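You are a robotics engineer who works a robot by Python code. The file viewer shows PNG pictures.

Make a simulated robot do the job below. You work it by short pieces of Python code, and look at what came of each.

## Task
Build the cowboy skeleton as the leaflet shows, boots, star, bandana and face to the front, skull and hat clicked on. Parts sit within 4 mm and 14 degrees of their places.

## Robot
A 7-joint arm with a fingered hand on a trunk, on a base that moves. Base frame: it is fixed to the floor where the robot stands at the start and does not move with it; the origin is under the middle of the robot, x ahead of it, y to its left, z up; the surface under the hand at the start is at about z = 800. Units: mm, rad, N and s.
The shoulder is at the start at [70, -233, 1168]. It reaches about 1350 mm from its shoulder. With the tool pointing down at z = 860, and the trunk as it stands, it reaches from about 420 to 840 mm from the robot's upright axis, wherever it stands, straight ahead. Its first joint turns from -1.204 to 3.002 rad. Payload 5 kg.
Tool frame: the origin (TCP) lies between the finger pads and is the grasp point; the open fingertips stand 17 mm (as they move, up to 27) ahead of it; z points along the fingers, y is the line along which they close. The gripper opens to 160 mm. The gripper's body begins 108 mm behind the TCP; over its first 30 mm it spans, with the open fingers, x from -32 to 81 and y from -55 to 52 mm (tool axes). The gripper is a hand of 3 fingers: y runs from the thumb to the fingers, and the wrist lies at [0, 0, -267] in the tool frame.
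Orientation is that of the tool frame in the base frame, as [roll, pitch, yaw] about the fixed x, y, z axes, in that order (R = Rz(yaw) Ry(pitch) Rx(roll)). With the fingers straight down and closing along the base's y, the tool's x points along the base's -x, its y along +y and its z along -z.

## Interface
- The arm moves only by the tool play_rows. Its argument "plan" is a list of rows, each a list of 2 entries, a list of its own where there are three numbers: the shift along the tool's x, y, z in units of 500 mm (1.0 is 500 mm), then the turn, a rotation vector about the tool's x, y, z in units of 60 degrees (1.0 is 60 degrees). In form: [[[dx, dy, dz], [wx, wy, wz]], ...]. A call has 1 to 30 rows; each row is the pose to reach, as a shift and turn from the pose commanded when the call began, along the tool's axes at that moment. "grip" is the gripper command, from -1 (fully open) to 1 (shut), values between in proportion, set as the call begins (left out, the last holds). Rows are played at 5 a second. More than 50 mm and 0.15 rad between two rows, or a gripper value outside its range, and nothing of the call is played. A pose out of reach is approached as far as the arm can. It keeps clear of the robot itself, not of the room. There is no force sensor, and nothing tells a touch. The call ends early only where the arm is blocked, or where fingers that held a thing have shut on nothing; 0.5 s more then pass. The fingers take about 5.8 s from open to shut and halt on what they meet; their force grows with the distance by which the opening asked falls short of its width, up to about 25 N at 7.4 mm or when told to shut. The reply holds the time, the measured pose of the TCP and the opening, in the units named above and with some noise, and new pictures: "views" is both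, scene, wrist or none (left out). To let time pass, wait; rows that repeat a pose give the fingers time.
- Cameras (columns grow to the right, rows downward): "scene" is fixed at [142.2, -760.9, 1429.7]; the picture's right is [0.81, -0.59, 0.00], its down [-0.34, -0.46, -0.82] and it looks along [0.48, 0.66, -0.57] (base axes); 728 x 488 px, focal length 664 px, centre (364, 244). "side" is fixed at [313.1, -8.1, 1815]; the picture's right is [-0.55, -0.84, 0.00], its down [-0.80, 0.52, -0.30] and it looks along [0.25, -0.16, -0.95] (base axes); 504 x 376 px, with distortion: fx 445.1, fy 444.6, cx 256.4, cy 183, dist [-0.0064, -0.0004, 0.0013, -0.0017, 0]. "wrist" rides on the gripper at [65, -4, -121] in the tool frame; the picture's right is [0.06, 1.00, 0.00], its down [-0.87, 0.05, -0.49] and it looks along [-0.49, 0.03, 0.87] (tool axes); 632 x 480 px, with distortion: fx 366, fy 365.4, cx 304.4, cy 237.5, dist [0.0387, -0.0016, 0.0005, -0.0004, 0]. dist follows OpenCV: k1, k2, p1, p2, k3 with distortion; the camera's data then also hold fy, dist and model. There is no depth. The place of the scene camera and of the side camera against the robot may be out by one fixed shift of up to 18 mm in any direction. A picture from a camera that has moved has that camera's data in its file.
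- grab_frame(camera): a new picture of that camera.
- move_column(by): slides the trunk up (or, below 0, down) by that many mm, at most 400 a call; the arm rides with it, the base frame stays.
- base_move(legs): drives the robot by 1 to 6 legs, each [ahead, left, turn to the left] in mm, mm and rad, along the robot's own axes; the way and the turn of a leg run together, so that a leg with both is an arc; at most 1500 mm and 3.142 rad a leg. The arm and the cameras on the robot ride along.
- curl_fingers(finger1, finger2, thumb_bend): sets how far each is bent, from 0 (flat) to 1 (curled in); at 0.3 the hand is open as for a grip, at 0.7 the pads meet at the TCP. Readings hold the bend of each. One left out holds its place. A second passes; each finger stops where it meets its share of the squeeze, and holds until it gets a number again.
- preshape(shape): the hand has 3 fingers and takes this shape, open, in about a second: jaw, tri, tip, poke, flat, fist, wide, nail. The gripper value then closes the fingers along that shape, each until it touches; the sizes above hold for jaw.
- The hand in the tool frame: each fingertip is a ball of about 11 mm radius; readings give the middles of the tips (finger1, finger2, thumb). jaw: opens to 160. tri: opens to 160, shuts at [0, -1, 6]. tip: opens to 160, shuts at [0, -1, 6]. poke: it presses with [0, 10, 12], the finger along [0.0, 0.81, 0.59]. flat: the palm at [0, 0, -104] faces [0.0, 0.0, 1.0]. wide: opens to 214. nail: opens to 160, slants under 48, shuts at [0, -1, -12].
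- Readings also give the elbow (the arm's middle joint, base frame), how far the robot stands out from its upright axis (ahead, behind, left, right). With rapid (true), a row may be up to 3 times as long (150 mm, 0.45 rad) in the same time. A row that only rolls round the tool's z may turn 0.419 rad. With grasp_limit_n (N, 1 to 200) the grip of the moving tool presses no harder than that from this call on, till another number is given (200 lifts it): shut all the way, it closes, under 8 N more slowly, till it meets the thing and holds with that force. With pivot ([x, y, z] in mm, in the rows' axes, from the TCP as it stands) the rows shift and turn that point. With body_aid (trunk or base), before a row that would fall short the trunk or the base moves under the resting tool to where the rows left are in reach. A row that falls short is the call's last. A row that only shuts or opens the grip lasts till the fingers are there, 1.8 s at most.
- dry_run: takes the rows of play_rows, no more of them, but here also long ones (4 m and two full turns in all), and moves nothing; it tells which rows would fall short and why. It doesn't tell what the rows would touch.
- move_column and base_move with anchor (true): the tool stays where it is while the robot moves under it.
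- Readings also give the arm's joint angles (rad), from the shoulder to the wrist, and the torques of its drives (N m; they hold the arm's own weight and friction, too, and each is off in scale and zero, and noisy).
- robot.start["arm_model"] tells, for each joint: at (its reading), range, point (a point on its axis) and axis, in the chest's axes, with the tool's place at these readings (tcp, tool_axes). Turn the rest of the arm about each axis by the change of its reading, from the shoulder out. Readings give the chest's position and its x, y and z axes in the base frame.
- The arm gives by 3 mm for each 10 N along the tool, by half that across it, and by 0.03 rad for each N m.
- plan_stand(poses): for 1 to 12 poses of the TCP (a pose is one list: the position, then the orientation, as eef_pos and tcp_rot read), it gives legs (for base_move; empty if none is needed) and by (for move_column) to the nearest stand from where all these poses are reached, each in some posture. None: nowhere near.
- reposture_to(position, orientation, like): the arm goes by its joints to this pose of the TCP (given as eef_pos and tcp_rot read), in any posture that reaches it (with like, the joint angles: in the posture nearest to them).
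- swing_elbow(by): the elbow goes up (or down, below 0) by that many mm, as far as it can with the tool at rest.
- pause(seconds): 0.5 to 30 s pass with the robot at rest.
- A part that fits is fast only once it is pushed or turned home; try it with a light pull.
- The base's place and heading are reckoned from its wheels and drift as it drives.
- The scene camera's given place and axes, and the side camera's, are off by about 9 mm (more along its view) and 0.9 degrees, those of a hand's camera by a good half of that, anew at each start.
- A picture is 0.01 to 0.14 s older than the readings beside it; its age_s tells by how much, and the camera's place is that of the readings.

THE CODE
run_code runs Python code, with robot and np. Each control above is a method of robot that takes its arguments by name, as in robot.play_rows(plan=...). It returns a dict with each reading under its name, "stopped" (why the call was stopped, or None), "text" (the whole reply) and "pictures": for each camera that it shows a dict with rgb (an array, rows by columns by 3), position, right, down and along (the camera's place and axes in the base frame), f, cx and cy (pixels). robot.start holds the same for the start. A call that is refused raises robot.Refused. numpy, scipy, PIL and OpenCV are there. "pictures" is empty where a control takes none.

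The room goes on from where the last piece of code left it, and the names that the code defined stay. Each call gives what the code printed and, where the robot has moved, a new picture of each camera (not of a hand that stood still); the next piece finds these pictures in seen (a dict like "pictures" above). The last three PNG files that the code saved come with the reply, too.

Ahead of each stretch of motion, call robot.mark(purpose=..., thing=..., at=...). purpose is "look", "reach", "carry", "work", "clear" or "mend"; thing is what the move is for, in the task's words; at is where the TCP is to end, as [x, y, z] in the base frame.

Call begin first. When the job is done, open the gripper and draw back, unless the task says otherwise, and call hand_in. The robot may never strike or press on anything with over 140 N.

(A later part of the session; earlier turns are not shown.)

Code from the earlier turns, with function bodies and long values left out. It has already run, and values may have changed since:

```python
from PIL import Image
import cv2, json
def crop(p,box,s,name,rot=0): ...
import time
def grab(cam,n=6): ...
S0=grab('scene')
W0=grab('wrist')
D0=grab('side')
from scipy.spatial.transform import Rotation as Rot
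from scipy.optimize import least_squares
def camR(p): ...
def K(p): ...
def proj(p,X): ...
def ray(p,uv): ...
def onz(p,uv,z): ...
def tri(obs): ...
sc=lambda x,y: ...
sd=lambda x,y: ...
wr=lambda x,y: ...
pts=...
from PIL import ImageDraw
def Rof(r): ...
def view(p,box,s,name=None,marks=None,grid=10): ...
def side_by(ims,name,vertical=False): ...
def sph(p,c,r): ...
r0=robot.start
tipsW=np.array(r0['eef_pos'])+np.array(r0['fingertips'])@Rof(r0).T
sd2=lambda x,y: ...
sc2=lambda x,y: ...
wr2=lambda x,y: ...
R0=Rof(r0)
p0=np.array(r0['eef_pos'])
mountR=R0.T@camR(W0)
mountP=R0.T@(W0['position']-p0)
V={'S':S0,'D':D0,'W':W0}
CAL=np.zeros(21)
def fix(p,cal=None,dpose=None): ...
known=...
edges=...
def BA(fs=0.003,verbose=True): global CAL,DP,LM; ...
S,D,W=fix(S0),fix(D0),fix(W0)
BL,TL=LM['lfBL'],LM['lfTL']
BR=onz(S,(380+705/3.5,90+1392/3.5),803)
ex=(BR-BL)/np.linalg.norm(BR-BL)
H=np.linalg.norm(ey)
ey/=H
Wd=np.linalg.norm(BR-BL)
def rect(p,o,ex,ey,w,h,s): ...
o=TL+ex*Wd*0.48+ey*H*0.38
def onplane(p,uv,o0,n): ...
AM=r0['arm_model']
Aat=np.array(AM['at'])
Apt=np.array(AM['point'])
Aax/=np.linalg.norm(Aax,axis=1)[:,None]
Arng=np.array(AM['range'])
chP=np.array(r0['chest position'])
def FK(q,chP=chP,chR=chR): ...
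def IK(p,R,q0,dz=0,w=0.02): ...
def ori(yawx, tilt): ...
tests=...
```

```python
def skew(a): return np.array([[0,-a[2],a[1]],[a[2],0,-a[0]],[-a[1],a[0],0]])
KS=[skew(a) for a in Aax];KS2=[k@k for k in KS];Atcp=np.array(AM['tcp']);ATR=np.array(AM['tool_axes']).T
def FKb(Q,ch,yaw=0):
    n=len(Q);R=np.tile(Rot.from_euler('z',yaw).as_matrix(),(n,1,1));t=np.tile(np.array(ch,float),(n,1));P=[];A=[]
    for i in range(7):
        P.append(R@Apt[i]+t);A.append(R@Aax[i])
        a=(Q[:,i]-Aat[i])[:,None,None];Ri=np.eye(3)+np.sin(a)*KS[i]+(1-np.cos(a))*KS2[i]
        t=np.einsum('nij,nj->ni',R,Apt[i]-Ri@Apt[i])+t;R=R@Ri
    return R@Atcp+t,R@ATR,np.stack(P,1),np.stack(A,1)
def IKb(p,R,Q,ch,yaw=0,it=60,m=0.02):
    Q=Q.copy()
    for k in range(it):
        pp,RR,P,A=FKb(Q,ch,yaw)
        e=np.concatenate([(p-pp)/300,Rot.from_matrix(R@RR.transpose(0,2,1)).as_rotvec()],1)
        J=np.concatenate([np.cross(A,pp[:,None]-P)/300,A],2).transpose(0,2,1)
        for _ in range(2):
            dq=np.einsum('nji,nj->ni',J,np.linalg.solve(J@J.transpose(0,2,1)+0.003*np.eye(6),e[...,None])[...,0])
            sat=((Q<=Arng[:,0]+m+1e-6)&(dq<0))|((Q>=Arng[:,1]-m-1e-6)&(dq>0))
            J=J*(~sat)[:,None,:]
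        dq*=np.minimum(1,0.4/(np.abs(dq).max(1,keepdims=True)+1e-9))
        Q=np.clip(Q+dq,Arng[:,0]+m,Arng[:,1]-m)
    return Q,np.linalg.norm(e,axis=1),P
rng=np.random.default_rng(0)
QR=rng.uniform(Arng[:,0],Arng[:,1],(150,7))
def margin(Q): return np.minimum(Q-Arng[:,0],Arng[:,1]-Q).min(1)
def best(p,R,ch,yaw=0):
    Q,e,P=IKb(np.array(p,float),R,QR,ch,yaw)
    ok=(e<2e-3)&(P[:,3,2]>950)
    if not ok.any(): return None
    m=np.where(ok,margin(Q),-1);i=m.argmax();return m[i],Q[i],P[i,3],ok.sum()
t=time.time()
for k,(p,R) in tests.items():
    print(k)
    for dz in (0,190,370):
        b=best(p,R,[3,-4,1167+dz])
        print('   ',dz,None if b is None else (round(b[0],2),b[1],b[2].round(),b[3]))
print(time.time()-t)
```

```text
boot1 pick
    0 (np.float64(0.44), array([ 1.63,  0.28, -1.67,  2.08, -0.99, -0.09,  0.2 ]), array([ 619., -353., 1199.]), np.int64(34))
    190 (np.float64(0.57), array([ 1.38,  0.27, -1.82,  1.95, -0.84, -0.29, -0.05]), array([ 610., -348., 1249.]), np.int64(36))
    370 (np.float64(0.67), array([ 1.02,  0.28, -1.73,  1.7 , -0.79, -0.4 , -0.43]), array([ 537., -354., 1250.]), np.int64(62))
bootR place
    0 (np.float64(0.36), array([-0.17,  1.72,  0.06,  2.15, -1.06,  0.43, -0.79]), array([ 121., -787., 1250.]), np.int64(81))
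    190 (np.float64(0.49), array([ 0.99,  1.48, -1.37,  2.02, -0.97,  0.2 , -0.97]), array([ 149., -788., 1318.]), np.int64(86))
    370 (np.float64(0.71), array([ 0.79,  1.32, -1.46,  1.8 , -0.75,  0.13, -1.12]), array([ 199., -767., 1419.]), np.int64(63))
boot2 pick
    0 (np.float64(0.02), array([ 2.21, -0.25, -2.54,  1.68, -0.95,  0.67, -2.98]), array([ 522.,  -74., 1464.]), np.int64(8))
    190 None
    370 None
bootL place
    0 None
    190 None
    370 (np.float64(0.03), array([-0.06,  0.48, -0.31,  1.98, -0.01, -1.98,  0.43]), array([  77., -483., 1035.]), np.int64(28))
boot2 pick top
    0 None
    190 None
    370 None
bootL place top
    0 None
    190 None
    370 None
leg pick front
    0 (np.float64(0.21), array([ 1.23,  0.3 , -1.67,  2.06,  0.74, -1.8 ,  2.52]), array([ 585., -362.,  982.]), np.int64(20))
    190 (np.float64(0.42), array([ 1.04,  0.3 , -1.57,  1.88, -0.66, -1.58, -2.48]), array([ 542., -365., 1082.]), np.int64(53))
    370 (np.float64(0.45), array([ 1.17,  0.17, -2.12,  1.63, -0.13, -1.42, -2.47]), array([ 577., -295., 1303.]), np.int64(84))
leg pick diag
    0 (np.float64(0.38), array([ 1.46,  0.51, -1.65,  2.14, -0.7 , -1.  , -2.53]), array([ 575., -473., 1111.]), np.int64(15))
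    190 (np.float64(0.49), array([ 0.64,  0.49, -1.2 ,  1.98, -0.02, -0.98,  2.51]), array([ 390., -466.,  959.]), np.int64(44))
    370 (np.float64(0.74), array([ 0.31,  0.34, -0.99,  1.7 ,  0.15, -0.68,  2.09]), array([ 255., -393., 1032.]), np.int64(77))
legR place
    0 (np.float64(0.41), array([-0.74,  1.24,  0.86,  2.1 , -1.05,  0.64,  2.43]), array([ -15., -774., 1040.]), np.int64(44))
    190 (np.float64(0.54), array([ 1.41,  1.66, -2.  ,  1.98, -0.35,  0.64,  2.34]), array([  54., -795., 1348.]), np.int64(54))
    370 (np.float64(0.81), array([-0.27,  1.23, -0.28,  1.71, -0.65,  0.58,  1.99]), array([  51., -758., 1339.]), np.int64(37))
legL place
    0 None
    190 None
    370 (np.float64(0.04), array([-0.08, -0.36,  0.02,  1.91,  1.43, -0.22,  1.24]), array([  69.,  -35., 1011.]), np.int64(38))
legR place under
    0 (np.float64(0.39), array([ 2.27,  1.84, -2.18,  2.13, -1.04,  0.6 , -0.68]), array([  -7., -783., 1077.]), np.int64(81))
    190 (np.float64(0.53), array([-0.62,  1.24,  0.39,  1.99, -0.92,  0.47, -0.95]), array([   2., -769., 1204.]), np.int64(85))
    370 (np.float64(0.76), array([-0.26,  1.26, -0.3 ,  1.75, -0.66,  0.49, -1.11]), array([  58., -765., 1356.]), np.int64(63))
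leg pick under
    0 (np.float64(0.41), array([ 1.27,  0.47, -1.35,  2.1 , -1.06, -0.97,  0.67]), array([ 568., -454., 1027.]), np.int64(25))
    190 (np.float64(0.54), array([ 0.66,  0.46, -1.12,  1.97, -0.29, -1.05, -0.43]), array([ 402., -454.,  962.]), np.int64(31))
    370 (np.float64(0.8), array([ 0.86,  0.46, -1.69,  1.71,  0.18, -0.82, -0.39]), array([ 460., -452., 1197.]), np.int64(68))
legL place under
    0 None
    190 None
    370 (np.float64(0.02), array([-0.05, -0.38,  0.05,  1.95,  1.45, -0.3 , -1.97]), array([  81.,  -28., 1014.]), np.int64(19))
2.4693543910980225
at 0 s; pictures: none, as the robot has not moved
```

```python
tests={'b1 pick':([555,234,840],ori(289,-15)),'bR place':([531,-448,860],ori(285,-15)),
'b2 pick':([716,-3,840],ori(113,-15)),'bL place':([536,-396,860],ori(115,-15)),
'leg2 pick':([771,134,880],ori(10,70)),'leg1 pick':([778,194,880],ori(20,70)),'legR':([531,-448,915],ori(78,70)),'legL':([536,-396,915],ori(262,70)),
'pel pick':([555,160,820],ori(265,-28)),'pel top':([534,-421,1095],ori(265,-28)),'pel down':([534,-421,945],ori(265,-28)),
'vert pick':([585,75,820],ori(180,0)),'vert top':([534,-421,1130],ori(175,0)),'vert top265':([534,-421,1140],ori(265,0)),'arm pick':([762,50,850],ori(265,0))}
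res_=[]
for bx in (-100,-200,-300,-400):
  for yaw in (0,0.35,0.7):
    for dz in (200,350):
        ms=[]
        for k,(p,R) in tests.items():
            Q,e,P=IKb(np.array(p,float),R,QR[:60],[bx,0,1167+dz],yaw,it=50)
            ok=(e<2e-3)&(P[:,3,2]>950)&(np.linalg.norm(P[:,3,:2]-[bx,0],axis=1)>280)
            ms.append(margin(Q)[ok].max() if ok.any() else -1)
        print(bx,yaw,dz,np.array(ms))
def rpy(R): return Rot.from_matrix(R).as_euler('xyz')
ks=['b1 pick','bR place','b2 pick','bL place','leg2 pick','leg1 pick','legR','legL','pel pick','pel top','vert pick','vert top']
print(robot.plan_stand(poses=[list(map(float,tests[k][0]))+rpy(tests[k][1]).tolist() for k in ks]))
```

```text
-100 0 200 [ 0.49  0.39  0.21  0.28  0.69  0.7   0.82 -1.    0.68  0.52  0.47  0.38  0.32  0.31  0.37]
-100 0 350 [ 0.44  0.44  0.28  0.38  0.65  0.53  0.88 -1.    0.64  0.47  0.62  0.4   0.28  0.29  0.42]
-100 0.35 200 [ 0.53  0.55  0.21  0.31  0.39  0.55  0.4  -1.    0.5   0.42  0.5   0.32  0.31  0.31  0.36]
-100 0.35 350 [0.57 0.61 0.29 0.43 0.7  0.67 0.48 0.03 0.71 0.5  0.61 0.48 0.33 0.32 0.47]
-100 0.7 200 [0.5  0.52 0.16 0.25 0.27 0.52 0.28 0.19 0.36 0.35 0.35 0.35 0.26 0.26 0.35]
-100 0.7 350 [0.57 0.61 0.33 0.44 0.63 0.69 0.13 0.23 0.57 0.35 0.6  0.5  0.29 0.29 0.35]
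-200 0 200 [ 0.44  0.39  0.26  0.3   0.67  0.63  0.81 -1.    0.67  0.38  0.52  0.42  0.26  0.2   0.35]
-200 0 350 [ 0.42  0.4   0.33  0.4   0.46  0.46  0.89 -1.    0.63  0.52  0.64  0.42  0.23  0.26  0.26]
-200 0.35 200 [0.54 0.49 0.26 0.27 0.47 0.38 0.33 0.06 0.69 0.45 0.48 0.35 0.41 0.39 0.4 ]
-200 0.35 350 [0.54 0.52 0.35 0.41 0.7  0.69 0.8  0.09 0.8  0.48 0.72 0.46 0.41 0.52 0.41]
-200 0.7 200 [0.53 0.6  0.2  0.44 0.66 0.68 0.34 0.27 0.55 0.35 0.46 0.34 0.45 0.45 0.35]
-200 0.7 350 [0.55 0.8  0.38 0.61 0.76 0.68 0.2  0.31 0.75 0.46 0.67 0.5  0.48 0.46 0.36]
-300 0 200 [ 0.37  0.39  0.26  0.31  0.57  0.54  0.69 -1.    0.63  0.38  0.51  0.41  0.16  0.2   0.17]
-300 0 350 [ 0.28  0.34  0.27  0.4   0.46  0.45  0.7  -1.    0.6   0.51  0.59  0.38  0.21  0.27 -1.  ]
-300 0.35 200 [0.52 0.36 0.25 0.27 0.38 0.33 0.75 0.12 0.67 0.37 0.57 0.41 0.46 0.47 0.32]
-300 0.35 350 [0.47 0.45 0.42 0.44 0.74 0.6  0.87 0.16 0.79 0.57 0.61 0.49 0.45 0.48 0.44]
-300 0.7 200 [0.54 0.64 0.32 0.52 0.7  0.6  0.31 0.37 0.72 0.47 0.61 0.32 0.64 0.61 0.36]
-300 0.7 350 [0.64 0.7  0.39 0.53 0.67 0.66 0.41 0.39 0.82 0.61 0.72 0.52 0.6  0.5  0.42]
-400 0 200 [ 0.15  0.37 -1.    0.29  0.45  0.42  0.78  0.02  0.53  0.4   0.49  0.25  0.26  0.18 -1.  ]
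-400 0 350 [ 0.05  0.29 -1.    0.43  0.29 -1.    0.36  0.22  0.4   0.49  0.43  0.21  0.26  0.28 -1.  ]
-400 0.35 200 [0.47 0.36 0.38 0.28 0.76 0.33 0.83 0.19 0.61 0.49 0.42 0.36 0.42 0.35 0.1 ]
-400 0.35 350 [ 0.47  0.41  0.43  0.46  0.65  0.57  0.66  0.25  0.77  0.42  0.61  0.41  0.37  0.33 -1.  ]
-400 0.7 200 [0.52 0.49 0.32 0.57 0.49 0.51 0.32 0.45 0.67 0.55 0.74 0.35 0.65 0.61 0.33]
-400 0.7 350 [0.48 0.68 0.52 0.52 0.66 0.66 0.65 0.5  0.78 0.74 0.88 0.52 0.55 0.56 0.4 ]
{'stopped': None, 'text': 'legs: [[-75.0, 0.0, 0.0], [0.0, 0.0, 0.524]]\nby: 0.0', 'legs': [[-75.0, 0.0, 0.0], [0.0, 0.0, 0.524]], 'by': 0.0, 'pictures': {}}
at 0 s; pictures: scene, wrist, side
```

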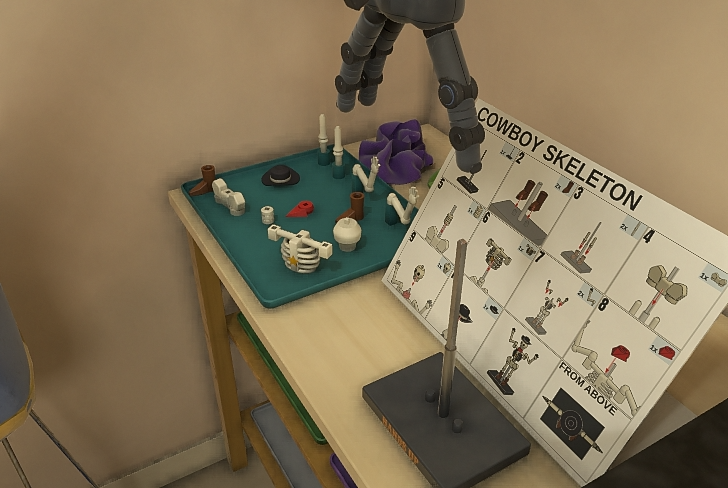

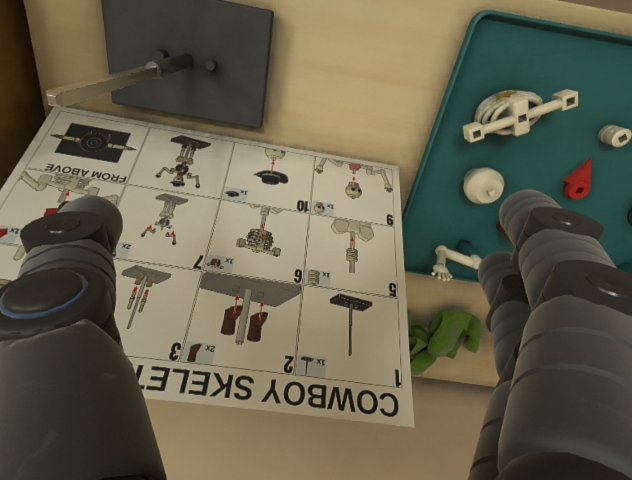

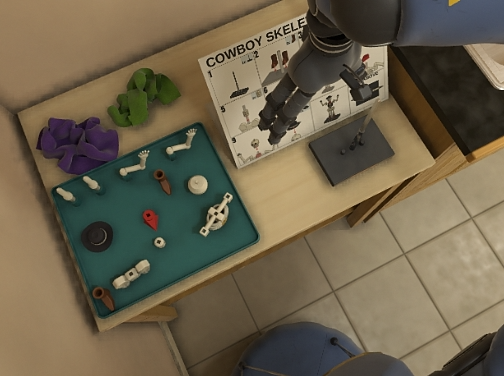

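```python
for uv in [(166,326),(188,374)]: print('skirting foot',onz(D,uv,0))
for uv in [(100,487),(226,455)]: print('skirting foot S',onz(S,uv,0))
for z in (200,300,400):
    print(z,[np.linalg.norm(onz(D,uv,z)[:2]).round() for uv in [(232,374),(245,350),(270,330),(305,322),(340,330),(365,350)]])
ks=['b1 pick','bR place','b2 pick','bL place','leg2 pick','leg1 pick','legR','legL','pel pick','pel top','pel down','vert pick','vert top','vert top265','arm pick']
for bx,by in ((-120,0),(-180,0),(-240,0)):
  for yaw in (0.55,0.65):
    for dz in (250,330):
        ms=[]
        for k in ks:
            p,R=tests[k]
            Q,e,P=IKb(np.array(p,float),R,QR,[bx,by,1167+dz],yaw,it=50)
            ok=(e<2e-3)&(P[:,3,2]>950)&(np.linalg.norm(P[:,3,:2]-[bx,by],axis=1)>280)
            ms.append(margin(Q)[ok].max() if ok.any() else -1)
            if k in('legL','legR') and ok.any() and bx==-180:
                i=np.where(ok,margin(Q),-1).argmax();print('     ',k,Q[i],P[i,3].round())
        print(bx,yaw,dz,np.array(ms))
```

```text
skirting foot [496.17 286.23   0.  ]
skirting foot [301.09 301.06   0.  ]
skirting foot S [215.42 381.31   0.  ]
skirting foot S [505.82 282.53   0.  ]
200 [np.float64(266.0), np.float64(273.0), np.float64(276.0), np.float64(278.0), np.float64(282.0), np.float64(281.0)]
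300 [np.float64(267.0), np.float64(276.0), np.float64(279.0), np.float64(278.0), np.float64(276.0), np.float64(268.0)]
400 [np.float64(268.0), np.float64(278.0), np.float64(282.0), np.float64(279.0), np.float64(271.0), np.float64(257.0)]
-120 0.55 250 [0.57 0.61 0.27 0.36 0.57 0.7  0.28 0.14 0.52 0.45 0.55 0.4  0.31 0.31 0.41]
-120 0.55 330 [0.62 0.7  0.3  0.46 0.76 0.83 0.26 0.15 0.64 0.5  0.61 0.46 0.33 0.33 0.47]
-120 0.65 250 [0.57 0.6  0.28 0.35 0.54 0.66 0.27 0.2  0.48 0.44 0.55 0.42 0.3  0.3  0.4 ]
-120 0.65 330 [0.59 0.68 0.29 0.45 0.74 0.79 0.2  0.21 0.59 0.5  0.6  0.48 0.32 0.32 0.45]
      legR [-0.92  0.96  0.78  1.44 -1.12  0.89  1.74] [  54. -682. 1217.]
      legL [ 1.47 -0.24  2.33  1.86 -0.12  0.51  0.59] [ 409.  215. 1341.]
-180 0.55 250 [0.58 0.72 0.28 0.47 0.72 0.79 0.23 0.17 0.63 0.51 0.65 0.42 0.42 0.42 0.42]
      legR [-0.8   0.98  0.57  1.3  -1.09  0.92  1.63] [  84. -667. 1271.]
      legL [ 1.38 -0.19  2.38  1.73 -0.16  0.55  0.64] [ 416.  191. 1367.]
-180 0.55 330 [0.63 0.8  0.34 0.43 0.83 0.89 0.35 0.18 0.74 0.59 0.72 0.49 0.45 0.44 0.47]
      legR [ 2.    2.23 -2.29  1.46 -0.94  0.99  1.81] [  65. -680. 1263.]
      legL [ 1.46 -0.13  2.32  1.89 -0.09  0.47  0.6 ] [ 424.  231. 1330.]
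-180 0.65 250 [0.59 0.68 0.24 0.46 0.71 0.75 0.28 0.25 0.59 0.43 0.55 0.43 0.41 0.41 0.41]
      legR [-0.87  0.87  0.73  1.25 -1.24  0.9   1.52] [  90. -644. 1257.]
      legL [ 1.31 -0.14  2.29  1.76 -0.    0.51  0.72] [ 408.  222. 1332.]
-180 0.65 330 [0.6  0.79 0.36 0.56 0.81 0.88 0.23 0.26 0.7  0.46 0.66 0.5  0.44 0.43 0.44]
-240 0.55 250 [0.56 0.73 0.3  0.46 0.86 0.83 0.33 0.18 0.73 0.59 0.73 0.44 0.54 0.54 0.41]
-240 0.55 330 [0.62 0.79 0.33 0.42 0.89 0.84 0.44 0.23 0.84 0.66 0.81 0.49 0.56 0.53 0.46]
-240 0.65 250 [0.57 0.75 0.26 0.57 0.82 0.82 0.24 0.28 0.71 0.49 0.62 0.41 0.54 0.54 0.42]
-240 0.65 330 [0.61 0.86 0.36 0.57 0.89 0.88 0.33 0.29 0.81 0.56 0.72 0.51 0.55 0.55 0.48]
at 0 s; pictures: none, as the robot has not moved
```

```python
QR=rng.uniform(Arng[:,0],Arng[:,1],(300,7))
def sols(k,bx,by,yaw,dz):
    p,R=tests[k]
    Q,e,P=IKb(np.array(p,float),R,QR,[bx,by,1167+dz],yaw,it=50)
    ok=(e<2e-3)&(P[:,3,2]>930)&(np.linalg.norm(P[:,3,:2]-[bx,by],axis=1)>260)&(P[:,3,1]<130)
    return Q[ok],P[ok,3]
Q,E=sols('legL',-180,0,0.65,330)
for i in np.argsort(E[:,1])[::4]: print(Q[i],E[i].round(),margin(Q)[i].round(2))
for bx,by in ((-180,0),(-260,0)):
  for yaw in (0.55,0.7):
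    for dz in (280,360):
        ms=[]
        for k in ks:
            Q,E=sols(k,bx,by,yaw,dz);ms.append(margin(Q).max() if len(Q) else -1)
        print(bx,yaw,dz,np.array(ms))
```

```text
[ 0.43 -0.17  0.97  1.65  1.45  0.07  1.32] [ 177.   64. 1001.] 0.02
[ 0.44 -0.17  0.97  1.65  1.44  0.08  1.32] [ 177.   65. 1002.] 0.02
[ 0.44 -0.18  0.98  1.65  1.44  0.08  1.32] [ 177.   67. 1003.] 0.03
[ 0.45 -0.18  0.99  1.65  1.43  0.09  1.32] [ 178.   70. 1004.] 0.04
[ 0.5  -0.21  1.07  1.66  1.35  0.14  1.29] [ 186.   96. 1019.] 0.12
[ 0.53 -0.23  1.13  1.67  1.3   0.17  1.28] [ 192.  112. 1029.] 0.17
[ 0.56 -0.24  1.18  1.68  1.25  0.2   1.26] [ 197.  126. 1039.] 0.16
-180 0.55 280 [0.6  0.75 0.33 0.51 0.8  0.84 0.29 0.12 0.67 0.55 0.68 0.46 0.43 0.43 0.42]
-180 0.55 360 [0.64 0.85 0.36 0.5  0.82 0.87 0.36 0.14 0.79 0.61 0.75 0.5  0.46 0.46 0.49]
-180 0.7 280 [0.6  0.68 0.29 0.49 0.74 0.77 0.24 0.18 0.61 0.45 0.58 0.46 0.42 0.42 0.41]
-180 0.7 360 [0.66 0.81 0.35 0.59 0.83 0.89 0.26 0.2  0.73 0.52 0.68 0.52 0.45 0.44 0.51]
-260 0.55 280 [0.6  0.82 0.33 0.33 0.88 0.86 0.37 0.18 0.8  0.63 0.78 0.46 0.6  0.54 0.43]
-260 0.55 360 [0.64 0.71 0.38 0.49 0.85 0.85 0.51 0.2  0.86 0.71 0.87 0.52 0.56 0.56 0.48]
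-260 0.7 280 [0.59 0.77 0.3  0.64 0.88 0.89 0.24 0.2  0.77 0.5  0.63 0.47 0.58 0.57 0.41]
-260 0.7 360 [0.66 0.88 0.4  0.64 0.88 0.88 0.37 0.28 0.88 0.55 0.74 0.53 0.59 0.6  0.5 ]
at 0 s; pictures: none, as the robot has not moved
```

```python
tests.update({'leg2 pick':([771,134,880],ori(10,77)),'leg1 pick':([778,194,880],ori(20,77)),'legR':([531,-448,915],ori(65,77)),'legL':([536,-396,915],ori(277,77))})
QR=rng.uniform(Arng[:,0],Arng[:,1],(200,7))
print(ks)
for bx,by in ((0,0),(-100,0),(-200,0)):
  for yaw in (0.5,0.75,1.0,1.25):
    for dz in (340,):
        ms=[]
        for k in ks:
            Q,E=sols(k,bx,by,yaw,dz);ms.append(margin(Q).max() if len(Q) else -1)
            if k=='legL': ey_=E[:,1].min() if len(Q) else None
        print(bx,yaw,dz,np.array(ms),ey_)
```

```text
['b1 pick', 'bR place', 'b2 pick', 'bL place', 'leg2 pick', 'leg1 pick', 'legR', 'legL', 'pel pick', 'pel top', 'pel down', 'vert pick', 'vert top', 'vert top265', 'arm pick']
0 0.5 340 [ 0.6   0.52  0.21  0.3   0.64  0.74  0.23 -1.    0.49  0.31  0.45  0.44  0.11  0.11  0.45] None
0 0.75 340 [ 0.49  0.53  0.21  0.29  0.62  0.65  0.15 -1.    0.4   0.34  0.49  0.44  0.12  0.11  0.49] None
0 1.0 340 [ 0.41  0.6   0.24  0.3   0.56  0.59  0.07 -1.    0.35  0.35  0.39  0.37  0.17  0.16  0.55] None
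0 1.25 340 [ 0.35  0.41  0.25  0.36  0.53  0.54 -1.    0.05  0.32 -1.    0.1   0.31  0.25  0.25  0.55] -28.9135296941096
-100 0.5 340 [ 0.62  0.68  0.35  0.45  0.71  0.82  0.36 -1.    0.64  0.47  0.59  0.49  0.3   0.3   0.47] None
-100 0.75 340 [ 0.64  0.66  0.36  0.42  0.72  0.78  0.22 -1.    0.55  0.41  0.6   0.45  0.29  0.28  0.48] None
-100 1.0 340 [ 0.55  0.7   0.34  0.42  0.68  0.71  0.11 -1.    0.49  0.45  0.5   0.52  0.32  0.32  0.54] None
-100 1.25 340 [0.5  0.39 0.42 0.48 0.62 0.64 0.03 0.02 0.43 0.06 0.05 0.47 0.4  0.39 0.76] -52.53478159408357
-200 0.5 340 [0.62 0.76 0.36 0.43 0.79 0.86 0.42 0.16 0.81 0.65 0.78 0.49 0.5  0.5  0.46] -38.134367148828915
-200 0.75 340 [0.66 0.76 0.37 0.6  0.81 0.9  0.27 0.2  0.71 0.47 0.64 0.51 0.47 0.47 0.48] -31.904680507107628
-200 1.0 340 [0.72 0.77 0.38 0.58 0.77 0.86 0.16 0.27 0.65 0.47 0.59 0.59 0.49 0.49 0.52] -27.091335929655287
-200 1.25 340 [0.65 0.39 0.54 0.62 0.7  0.71 0.05 0.34 0.59 0.16 0.12 0.65 0.47 0.44 0.83] -27.81088851096908
at 0 s; pictures: none, as the robot has not moved
```

```python
for bx,yaw,dz in ((-280,0.75,340),(-280,0.9,340),(-340,0.75,340),(-340,0.75,280)):
    ms=[]
    for k in ks:
        Q,E=sols(k,bx,0,yaw,dz);ms.append(margin(Q).max() if len(Q) else -1)
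    print(bx,yaw,dz,np.array(ms))
    for th,yx in ((62,265),(70,268),(77,277)):
        tests['x']=([536,-396,915],ori(yx,th));tests['y']=([536,-396,950],ori(yx,th))
        Q,E=sols('x',bx,0,yaw,dz);i=margin(Q).argmax();Q2,E2=sols('y',bx,0,yaw,dz)
        print('    ',th,margin(Q)[i].round(2),margin(Q2).max().round(2),Q[i],E[i].round(),'elbow y min',E[:,1].min().round())
```

```text
-280 0.75 340 [0.65 0.83 0.4  0.74 0.88 0.87 0.33 0.29 0.87 0.51 0.7  0.49 0.63 0.63 0.49]
     62 0.24 0.22 [ 0.66 -0.06  1.29  1.55  1.23  0.08  1.21] [ 186.  119. 1072.] elbow y min 50.0
     70 0.3 0.3 [ 0.62 -0.1   1.28  1.53  1.15  0.19  1.25] [ 158.  120. 1057.] elbow y min 26.0
     77 0.29 0.28 [ 0.41 -0.11  1.06  1.56  1.18  0.11  1.32] [  81.   64. 1000.] elbow y min -35.0
-280 0.9 340 [0.68 0.77 0.41 0.74 0.88 0.84 0.22 0.33 0.82 0.46 0.69 0.55 0.63 0.63 0.49]
     62 0.22 0.19 [0.6  0.04 1.39 1.58 1.24 0.01 1.2 ] [ 191.  126. 1053.] elbow y min 58.0
     70 0.22 0.21 [0.51 0.01 1.31 1.55 1.24 0.07 1.28] [ 153.  104. 1025.] elbow y min 33.0
     77 0.33 0.33 [ 0.45 -0.07  1.32  1.61  1.05  0.13  1.27] [  96.  112. 1007.] elbow y min -32.0
-340 0.75 340 [0.65 0.9  0.4  0.63 0.86 0.88 0.4  0.34 0.9  0.61 0.76 0.47 0.61 0.62 0.44]
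     62 0.29 0.28 [0.76 0.01 1.35 1.4  1.18 0.17 1.23] [ 183.  115. 1109.] elbow y min 36.0
     70 0.29 0.35 [ 0.67 -0.01  1.27  1.37  1.17  0.24  1.3 ] [ 150.  101. 1078.] elbow y min 17.0
     77 0.34 0.34 [ 0.52 -0.06  1.15  1.43  1.11  0.2   1.31] [  84.   78. 1030.] elbow y min -39.0
-340 0.75 280 [0.58 0.81 0.34 0.7  0.89 0.91 0.37 0.34 0.84 0.56 0.69 0.47 0.67 0.65 0.43]
     62 0.19 0.21 [0.74 0.02 1.24 1.49 1.28 0.11 1.16] [ 182.  109. 1045.] elbow y min 57.0
     70 0.29 0.27 [ 0.71 -0.02  1.25  1.48  1.18  0.22  1.18] [ 156.  117. 1030.] elbow y min 34.0
     77 0.34 0.33 [ 0.54 -0.07  1.11  1.54  1.12  0.16  1.2 ] [ 87.  87. 976.] elbow y min -27.0
at 0 s; pictures: none, as the robot has not moved
```

```python
robot.mark(purpose='reach',thing='boot',at=[571,-289,1129])
r=robot.base_move(legs=[[-300,0,0],[0,0,0.75]],anchor=True)
print(r['text'])
```

```text
time: 4.9
eef_pos: [569.9, -287.5, 1129.1]
tcp_rot: [3.14, -0.002, 3.141]
grip_width: 159.9
shape: jaw
bend: [0.3, 0.3, 0.3]
fingertips: [[15.2, 90.1, 6.2], [-15.1, 90.3, 6.0], [-0.2, -92.2, 5.3]]
joint angles: [-0.723, 2.562, 0.878, 1.641, -1.379, 0.665, 0.88]
joint torques: [46.12, 13.32, 13.64, -7.2, 0.53, -0.33, -0.47]
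elbow: [192.3, -516.1, 1514.8]
trunk travel left (down, up): [-557.0, 383.0]
robot x, y, heading: [-215.1, 1.6, 0.002]
stands out: [852.0, 280.0, 280.0, 624.0]
chest position: [-212.9, -5.5, 1167.8]
chest axes: [[1.0, 0.0009, -0.0042], [-0.0009, 1.0, 0.0039], [0.0042, -0.0039, 1.0]]
cut short: leg 1
at 5 s; pictures: scene, wrist, side
```

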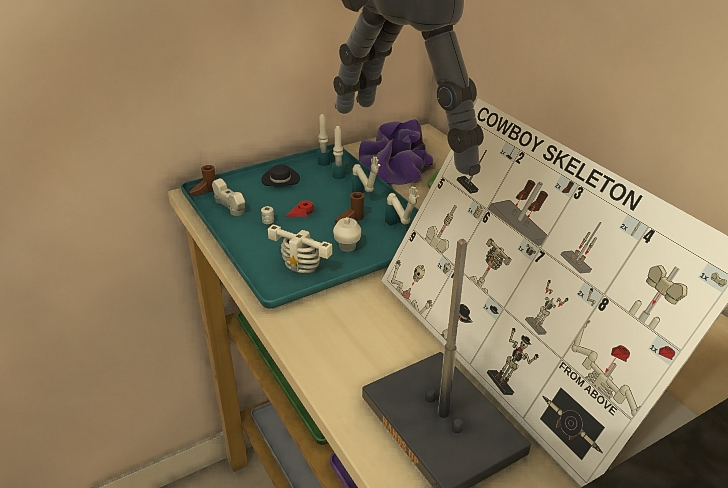

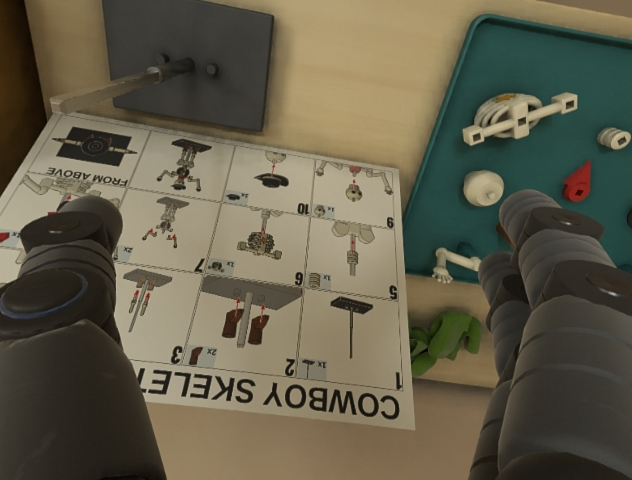

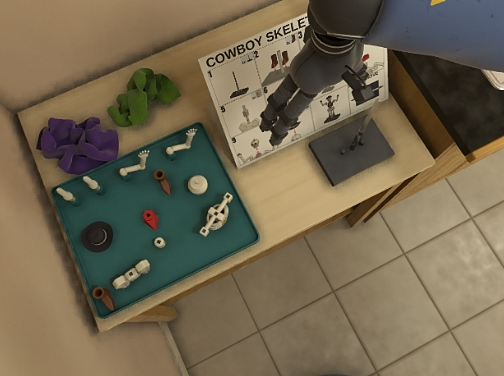

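```python
r=robot.base_move(legs=[[0,0,0.75],[-62,56,0]],anchor=True)
print(r['text'])
if 'cut short' not in r['text'] and not r['stopped']:
    r=robot.move_column(by=330,anchor=True)
    print(r['text'])
```

```text
time: 13.7
eef_pos: [573.8, -281.3, 1129.3]
tcp_rot: [3.138, -0.003, -3.13]
grip_width: 159.9
shape: jaw
bend: [0.3, 0.3, 0.3]
fingertips: [[15.2, 90.1, 6.2], [-15.1, 90.3, 6.0], [-0.2, -92.2, 5.3]]
joint angles: [0.251, 2.229, -0.318, 1.738, -1.443, 0.623, 0.759]
joint torques: [11.5, 44.27, 14.07, -6.56, 0.31, -0.28, -0.47]
elbow: [184.4, -486.7, 1501.2]
trunk travel left (down, up): [-557.0, 383.0]
robot x, y, heading: [-296.9, 0.3, 0.754]
stands out: [535.0, 280.0, 280.0, 888.0]
chest position: [-292.9, -4.2, 1167.7]
chest axes: [[0.7303, 0.6831, -0.0019], [-0.6831, 0.7303, 0.0065], [0.0058, -0.0035, 1.0]]
time: 19.1
eef_pos: [572.9, -280.5, 1129.0]
tcp_rot: [3.138, -0.003, -3.13]
grip_width: 159.9
shape: jaw
bend: [0.3, 0.3, 0.3]
fingertips: [[15.2, 90.1, 6.2], [-15.1, 90.3, 6.0], [-0.2, -92.2, 5.3]]
joint angles: [0.311, 1.909, -0.682, 1.871, -1.14, 0.202, 0.922]
joint torques: [12.87, 47.96, 15.3, -0.86, 0.37, -0.22, -0.48]
elbow: [261.7, -529.1, 1662.5]
trunk travel left (down, up): [-887.0, 53.0]
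robot x, y, heading: [-296.7, 0.3, 0.754]
stands out: [534.0, 280.0, 280.0, 888.0]
chest position: [-291.5, -6.1, 1495.2]
chest axes: [[0.7303, 0.6831, -0.0017], [-0.6831, 0.7303, 0.0067], [0.0059, -0.0038, 1.0]]
at 19 s; pictures: scene, wrist, side
```

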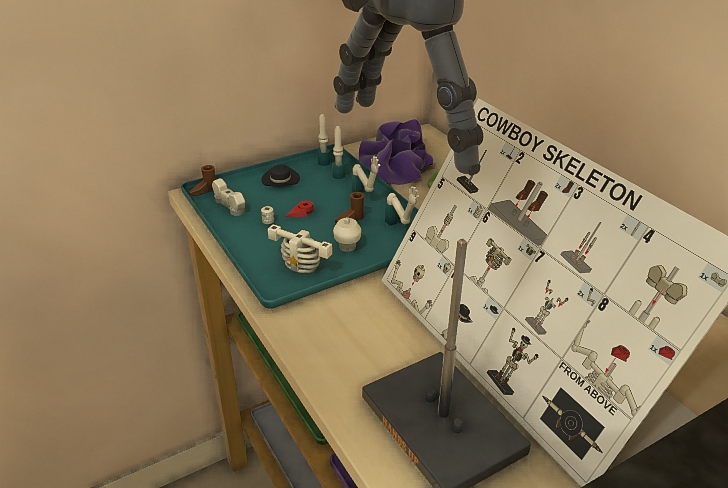

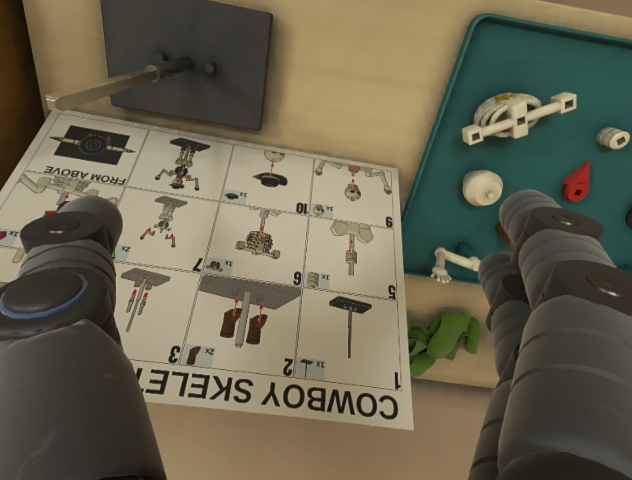

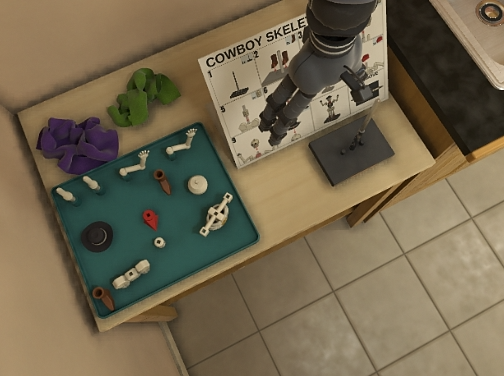

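```python
from scipy.spatial.transform import Slerp
LOG=[]
def snap(name,r,n=2,cams='SDW'):
    out={}
    for k,cam in (('S','scene'),('D','side'),('W','wrist')):
        if k in cams:
            p=grab(cam,n);p['kind']=k;p['rd']={a:b for a,b in r.items() if a!='pictures'};del p['r'];out[k]=p;PIC[k+name]=p
    if 'W' in out:
        R=Rof(r);print('mount',R.T@(out['W']['position']-r['eef_pos']),Rot.from_matrix(R.T@camR(out['W'])@mountR.T).as_rotvec()*1000)
    return out
PIC={}
o=snap('1',r,4)
print(o['S']['position'],o['S']['along'],o['D']['position'],o['W']['position'],o['W']['right'])
def track(a,b,uv,win=21):
    g=lambda p:cv2.cvtColor(p['rgb'],cv2.COLOR_RGB2GRAY)
    n,st,er=cv2.calcOpticalFlowPyrLK(g(a),g(b),np.array([[uv]],np.float32)-0.5,None,winSize=(win,win),maxLevel=2)
    return tuple(map(float,n[0,0]+0.5))
for k in pts:
    if 'W' in pts[k]:
        uv=pts[k].pop('W');pts[k]['W1']=track(W0,o['W'],uv,11 if k in('rodtop','collar') else 15);print(k,np.array(pts[k]['W1'])-uv)
del V['W'];V['W1']=o['W']
def tipsof(r): return np.array(r['eef_pos'])+np.array(r['fingertips'])@Rof(r).T
t1=tipsof(r)
known=[(c,t1[i],track({'S':S0,'D':D0}[c],o[c],uv,15),s) for (c,_,uv,s),i in zip(known,[0,1,2,0,1])]
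print(known)
edges=[('W1',t1[i],uv) for (c,_,uv),i in zip(edges,[2,2,0,0,1,1])]
BA()
CMD=[np.array(r['eef_pos']),Rof(r)]
def path(wps,v=40,w=0.13,start=None,ease=True,blend=25):
    # dense path through waypoints, corners rounded, eased at both ends
    ps=[np.array((start or CMD)[0],float)]+[np.array(a[0],float) for a in wps];Rs=Rot.from_matrix([(start or CMD)[1]]+[a[1] for a in wps])
    T=[0]
    for i in range(len(wps)):
        vi=wps[i][2] if len(wps[i])>2 else v
        T.append(T[-1]+max(np.linalg.norm(ps[i+1]-ps[i])/vi,(Rs[i+1]*Rs[i].inv()).magnitude()/w,1e-3))
    tot=T[-1]
    if ease and tot>3:
        n=int(np.ceil(tot+2));sp=np.ones(n);sp[[0,-1]]=0.33;sp[[1,-2]]=0.67
    else:
        n=max(1,int(np.ceil(tot-1e-6)));sp=np.ones(n)
    ts=np.minimum(np.cumsum(sp)/sp.sum()*tot,tot)
    P=np.stack([np.interp(ts,T,[p[j] for p in ps]) for j in range(3)],1);RR=Slerp(T,Rs)(ts).as_matrix()
    if blend and n>4:
        Pp=np.vstack([ps[0],P]);P[1:-1]=0.25*Pp[1:-2]+0.5*Pp[2:-1]+0.25*Pp[3:]
    return list(zip(P,RR))
def torows(pp,start=None):
    p0_,R0_=start or CMD
    return [[(R0_.T@(p-p0_)/500).tolist(),(Rot.from_matrix(R0_.T@R).as_rotvec()/np.radians(60)).tolist()] for p,R in pp]
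def dry(wps):
    pp=path(wps,v=100,w=0.3,ease=False,blend=0)
    if len(pp)>30: pp=[(np.array(a[0],float),a[1]) for a in wps]
    print(robot.dry_run(plan=torows(pp))['text'])
def report(r):
    e=np.array(r['eef_pos'])-CMD[0];er=Rot.from_matrix(Rof(r)@CMD[1].T).as_rotvec()
    print('t',r['time'],'pos',r['eef_pos'],'err',e,'mrad',(er*1000).round(),'w',r['grip_width'],'stopped',r['stopped'])
    print('   q',r['joint angles'],'elbow',r['elbow'],'tq',r['joint torques'],'trunk',r['trunk travel left (down, up)'][1])
    ex=[l for l in r['text'].split('\n') if l.split(':')[0] not in r0]
    if ex: print('   !!',ex)
def go(wps,width=None,force=None,v=40,w=0.13,hold=0,ease=True,blend=25,quiet=False):
    global last
    pp=path(wps,v,w,ease=ease,blend=blend);pp+=[pp[-1]]*hold
    nch=int(np.ceil(len(pp)/30));m=int(np.ceil(len(pp)/nch))
    for i in range(0,len(pp),m):
        ch=pp[i:i+m];kw={}
        if width is not None: kw['grip']=float(np.clip(1-width/80,-1,1))
        if force is not None: kw['grasp_limit_n']=force
        r=robot.play_rows(plan=torows(ch),**kw);last=r
        CMD[0],CMD[1]=ch[-1][0].copy(),ch[-1][1].copy();LOG.append((CMD[0].copy(),CMD[1].copy(),{a:b for a,b in r.items() if a!='pictures'}))
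        if not quiet: report(r)
        if r['stopped'] or np.linalg.norm(np.array(r['eef_pos'])-CMD[0])>20:
            print('HALT',r['text']);break
    return r
dry([([600,60,1000],ori(240,-10)),([560,215,900],ori(289,-15)),([560,240,840],ori(289,-15))])
```

```text
mount [  64.82   -3.92 -120.52] [ 0.36 -4.2   2.09]
[ 142.2 -761.1 1429.7] [ 0.48  0.66 -0.57] [ 313.1   -8.3 1815. ] [ 508.5 -285.6 1249.7] [-0.07  1.    0.  ]
ribL [-1.65  2.84]
ribC [-1.31  2.61]
ribR [-1.12  2.51]
spine [-1.74  2.47]
band [-1.55  2.22]
bandtip [-1.3   1.99]
skull [-1.09  2.18]
rodtop [-0.42  4.39]
pegL [-0.81  2.42]
pegR [-0.4   3.73]
cBL [-0.36  2.63]
cFL [-0.57  2.28]
cBR [-0.45  2.59]
collar [-0.83  2.48]
lfBL [-1.03  1.9 ]
lfTL [-0.26  3.19]
[('S', array([ 556.64, -190.56, 1123.17]), (344.2457275390625, 103.56704711914062), 1), ('S', array([ 586.93, -190.01, 1123.28]), (365.8502197265625, 97.09398651123047), 1), ('S', array([ 574.15, -372.67, 1123.37]), (466.125244140625, 162.03118896484375), 1), ('D', array([ 556.64, -190.56, 1123.17]), (274.9943542480469, 138.7825164794922), 1), ('D', array([ 586.93, -190.01, 1123.28]), (265.0395202636719, 125.22795104980469), 1)]
cost 16.348267420536736 67
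[[ 19.75  -2.28  -3.04  -0.86   0.22  -0.21   0.01]
 [ -6.39 -12.92   4.    -0.29  -0.37  -1.     0.02]
 [ -2.59  -5.16 -17.08  -0.28  -0.15  -0.3   -0.07]]
sd [[3.64 3.77 5.97 0.3  0.28 0.26 0.29]
 [4.45 4.66 5.63 0.32 0.31 0.21 0.3 ]
 [1.08 1.   0.97 0.31 0.28 0.19 0.29]]
ribL [545.16 -11.73 858.14] [1.85 2.4  3.42] {'S': 0.1, 'D': 0.2, 'W1': 0.1}
ribC [564.63 -53.08 857.47] [1.83 2.12 3.33] {'S': 0.2, 'D': 0.2, 'W1': 0.1}
ribR [583.91 -95.67 858.29] [1.83 1.84 3.24] {'S': 0.2, 'D': 0.1, 'W1': 0.1}
spine [584.78  85.92 826.79] [2.3  3.29 4.05] {'S': 0.1, 'D': 0.1, 'W1': 0.0}
band [655.59  77.9  813.89] [2.67 3.36 4.31] {'S': 0.1, 'D': 0.1, 'W1': 0.0}
bandtip [615.98  81.52 802.33] [2.53 3.37 4.37] {'S': 0.4, 'D': 0.3, 'W1': 0.3}
skull [652.28 -54.6  855.97] [2.24 2.27 3.57] {'S': 0.5, 'D': 0.5, 'W1': 0.6}
pelvis [554.82 171.07 828.59] [2.54 3.97 4.47] {'S': 0.1, 'D': 0.1}
boot1 [553.37 245.14 844.17] [2.69 4.62 4.69] {'S': 0.0, 'D': 0.0}
boot2 [717.3    9.11 844.98] [2.87 2.83 3.98] {'S': 0.2, 'D': 0.2}
leg1 [777.32 206.36 902.4 ] [3.67 4.39 4.47] {'S': 0.1, 'D': 0.1}
leg2 [771.45 146.52 902.5 ] [3.42 3.83 4.17] {'S': 0.3, 'D': 0.3}
sh1 [762.86  75.05 853.45] [3.32 3.35 4.28] {'S': 0.0, 'D': 0.0}
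sh2 [752.77 -39.02 852.93] [2.98 2.56 3.84] {'S': 0.1, 'D': 0.2}
rodtop [ 538.97 -412.78 1066.7 ] [0.79 0.92 1.21] {'S': 0.2, 'D': 0.3, 'W1': 0.2}
pegL [ 540.66 -387.28  831.79] [1.77 1.51 3.18] {'S': 0.2, 'D': 0.3, 'W1': 0.0}
pegR [ 536.57 -439.14  831.68] [1.83 1.77 3.22] {'S': 0.2, 'D': 0.3, 'W1': 0.3}
cBL [ 604.47 -333.69  817.86] [1.97 1.47 3.37] {'S': 0.1, 'D': 0.5, 'W1': 0.3}
cFL [ 486.5  -323.73  816.71] [1.8  1.33 3.33] {'S': 0.3, 'D': 0.3, 'W1': 0.3}
cBR [ 590.21 -502.95  817.29] [2.09 2.31 3.46] {'S': 0.2, 'W1': 0.2}
collar [ 537.79 -412.53  926.51] [1.35 1.3  2.28] {'S': 0.9, 'D': 0.5, 'W1': 0.5}
lfBL [ 643.81 -156.52  802.63] [2.28 1.78 3.8 ] {'S': 0.2, 'D': 0.4, 'W1': 0.1}
lfTL [ 795.6  -169.82 1062.96] [2.6  1.3  2.17] {'D': 0.4, 'W1': 0.2}
every row is in reach
fingertips at the last pose, as now bent (base frame): [[479.0, 198.0, 832.0], [470.0, 226.0, 840.0], [647.0, 271.0, 837.0]]
at 19 s; pictures: scene, wrist, side
```

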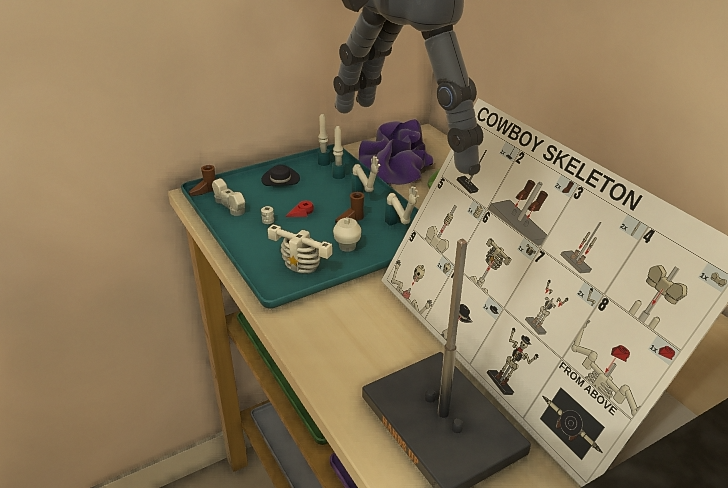

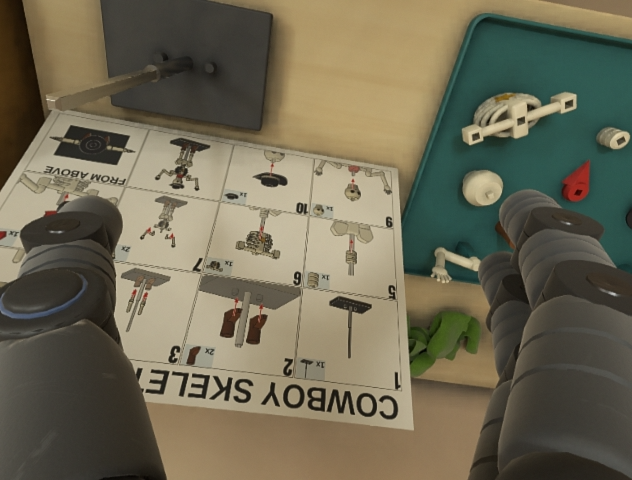

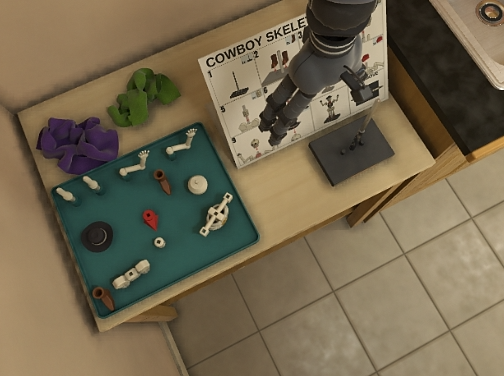

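```python
robot.mark(purpose='reach',thing='boot',at=[553,245,840])
r=go([([560,-40,1000],ori(232,-6))],width=60)
o=snap('2',r)
W2=fix(o['W']);tp=tipsof(r);print(r['fingertips'])
view(W2,(0,0,632,480),2.4,'a.png',[proj(W2,x) for x in LM.values()]+[sph(W2,t,11) for t in tp],grid=50)
```

```text
t 22.0 pos [559.2, -39.1, 1003.0] err [-0.8  0.9  3. ] mrad [-4. -2. -1.] w 59.6 stopped None
   q [0.497, 1.34, -0.593, 1.876, -1.45, -0.255, 0.244] elbow [353.0, -450.5, 1380.9] tq [24.72, 38.11, 17.18, 5.46, 0.71, -0.28, -0.48] trunk 53.0
   !! ["joints allow a turn about the tool's z of: [2.793, -3.142]"]
mount [  65.09   -4.58 -119.31] [ 1.63 -4.1   2.95]
[[14.7, 40.6, 5.8], [-15.4, 40.2, 6.7], [0.1, -42.1, 4.1]]
at 22 s; pictures: scene, wrist, side, a.png
```

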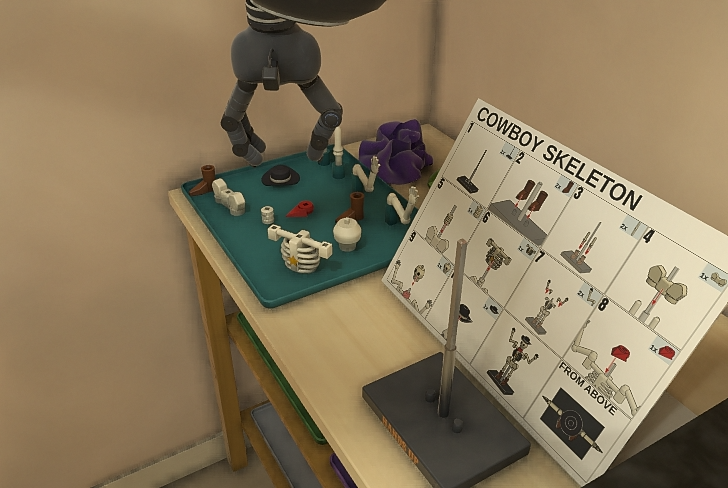

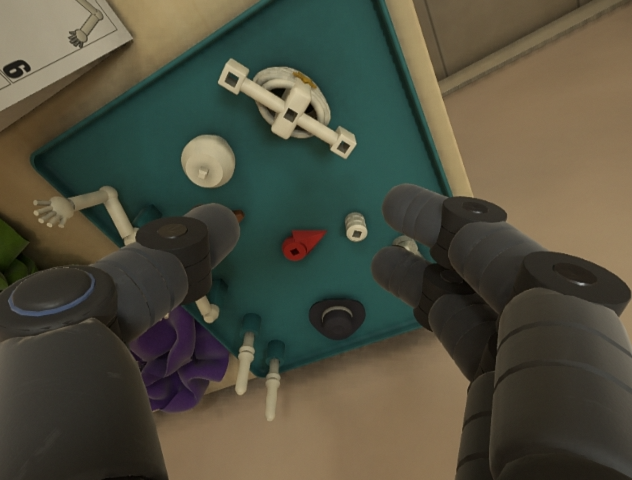

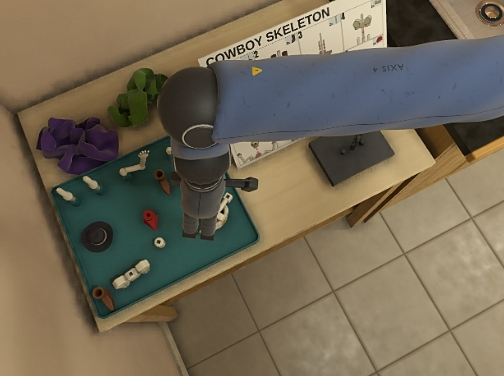

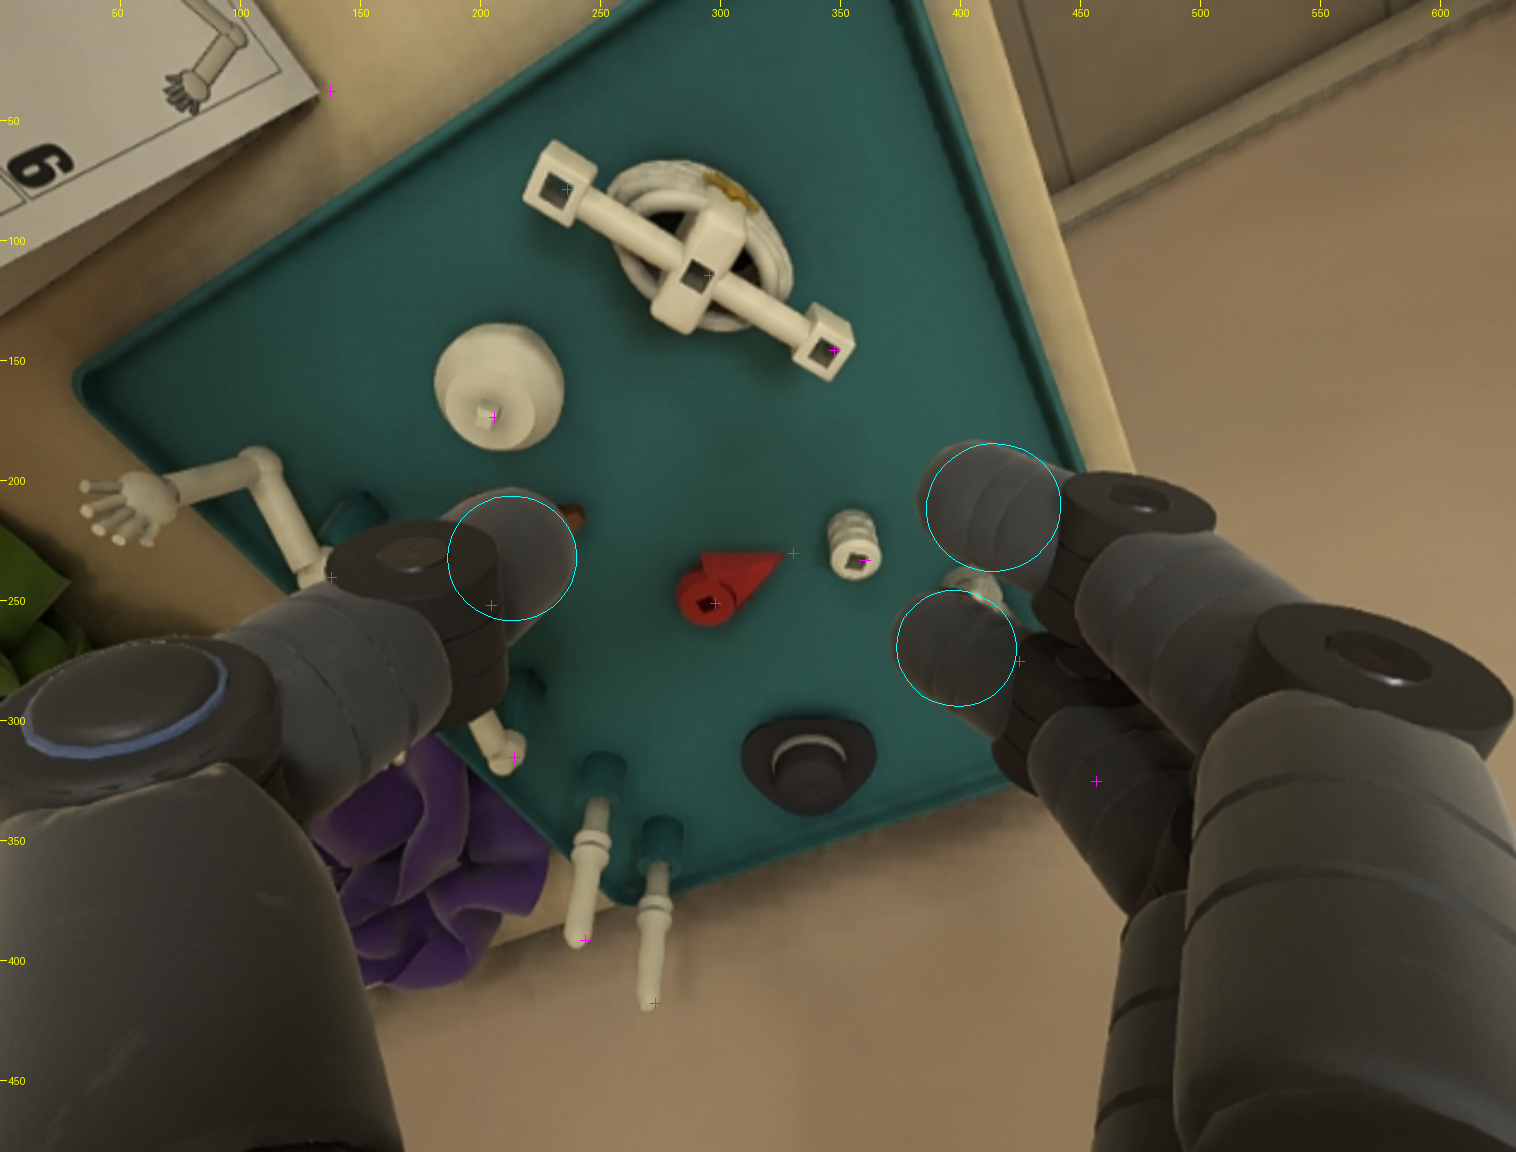

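```python
def gallery(p,items,name,half=14,s=11,cols=5):
    ims=[]
    for k,uv in items.items():
        x0,y0=int(round(uv[0]))-half,int(round(uv[1]))-half
        im=view(p,(x0,y0,x0+2*half,y0+2*half),s,None,[uv],grid=5);ImageDraw.Draw(im).text((40,im.height-14),'%s %.1f %.1f'%(k,*uv),fill=(0,255,255));ims.append(im)
    w=ims[0].width+4;o=Image.new('RGB',(w*min(cols,len(ims)),w*((len(ims)-1)//cols+1)))
    for i,im in enumerate(ims): o.paste(im,(w*(i%cols),w*(i//cols)))
    o.save(name)
g={k:(x/2.4,y/2.4) for k,(x,y) in {'ribR':(555,191),'ribC':(698,276),'ribL':(824,351),'spine':(856,561),'band':(706,604),'bandtip':(784,553),'skull':(484,418),'leg1':(647,1000),'leg2':(576,939),'sh1':(505,754),'lfBL':(319,94)}.items()}
gallery(PIC['W2'],g,'a.png')
S2=fix(PIC['S2'])
view(S2,(205,10,355,175),8,'b.png',[sph(S2,t,11) for t in tp])
```

```text
at 22 s; pictures: a.png, b.png
```

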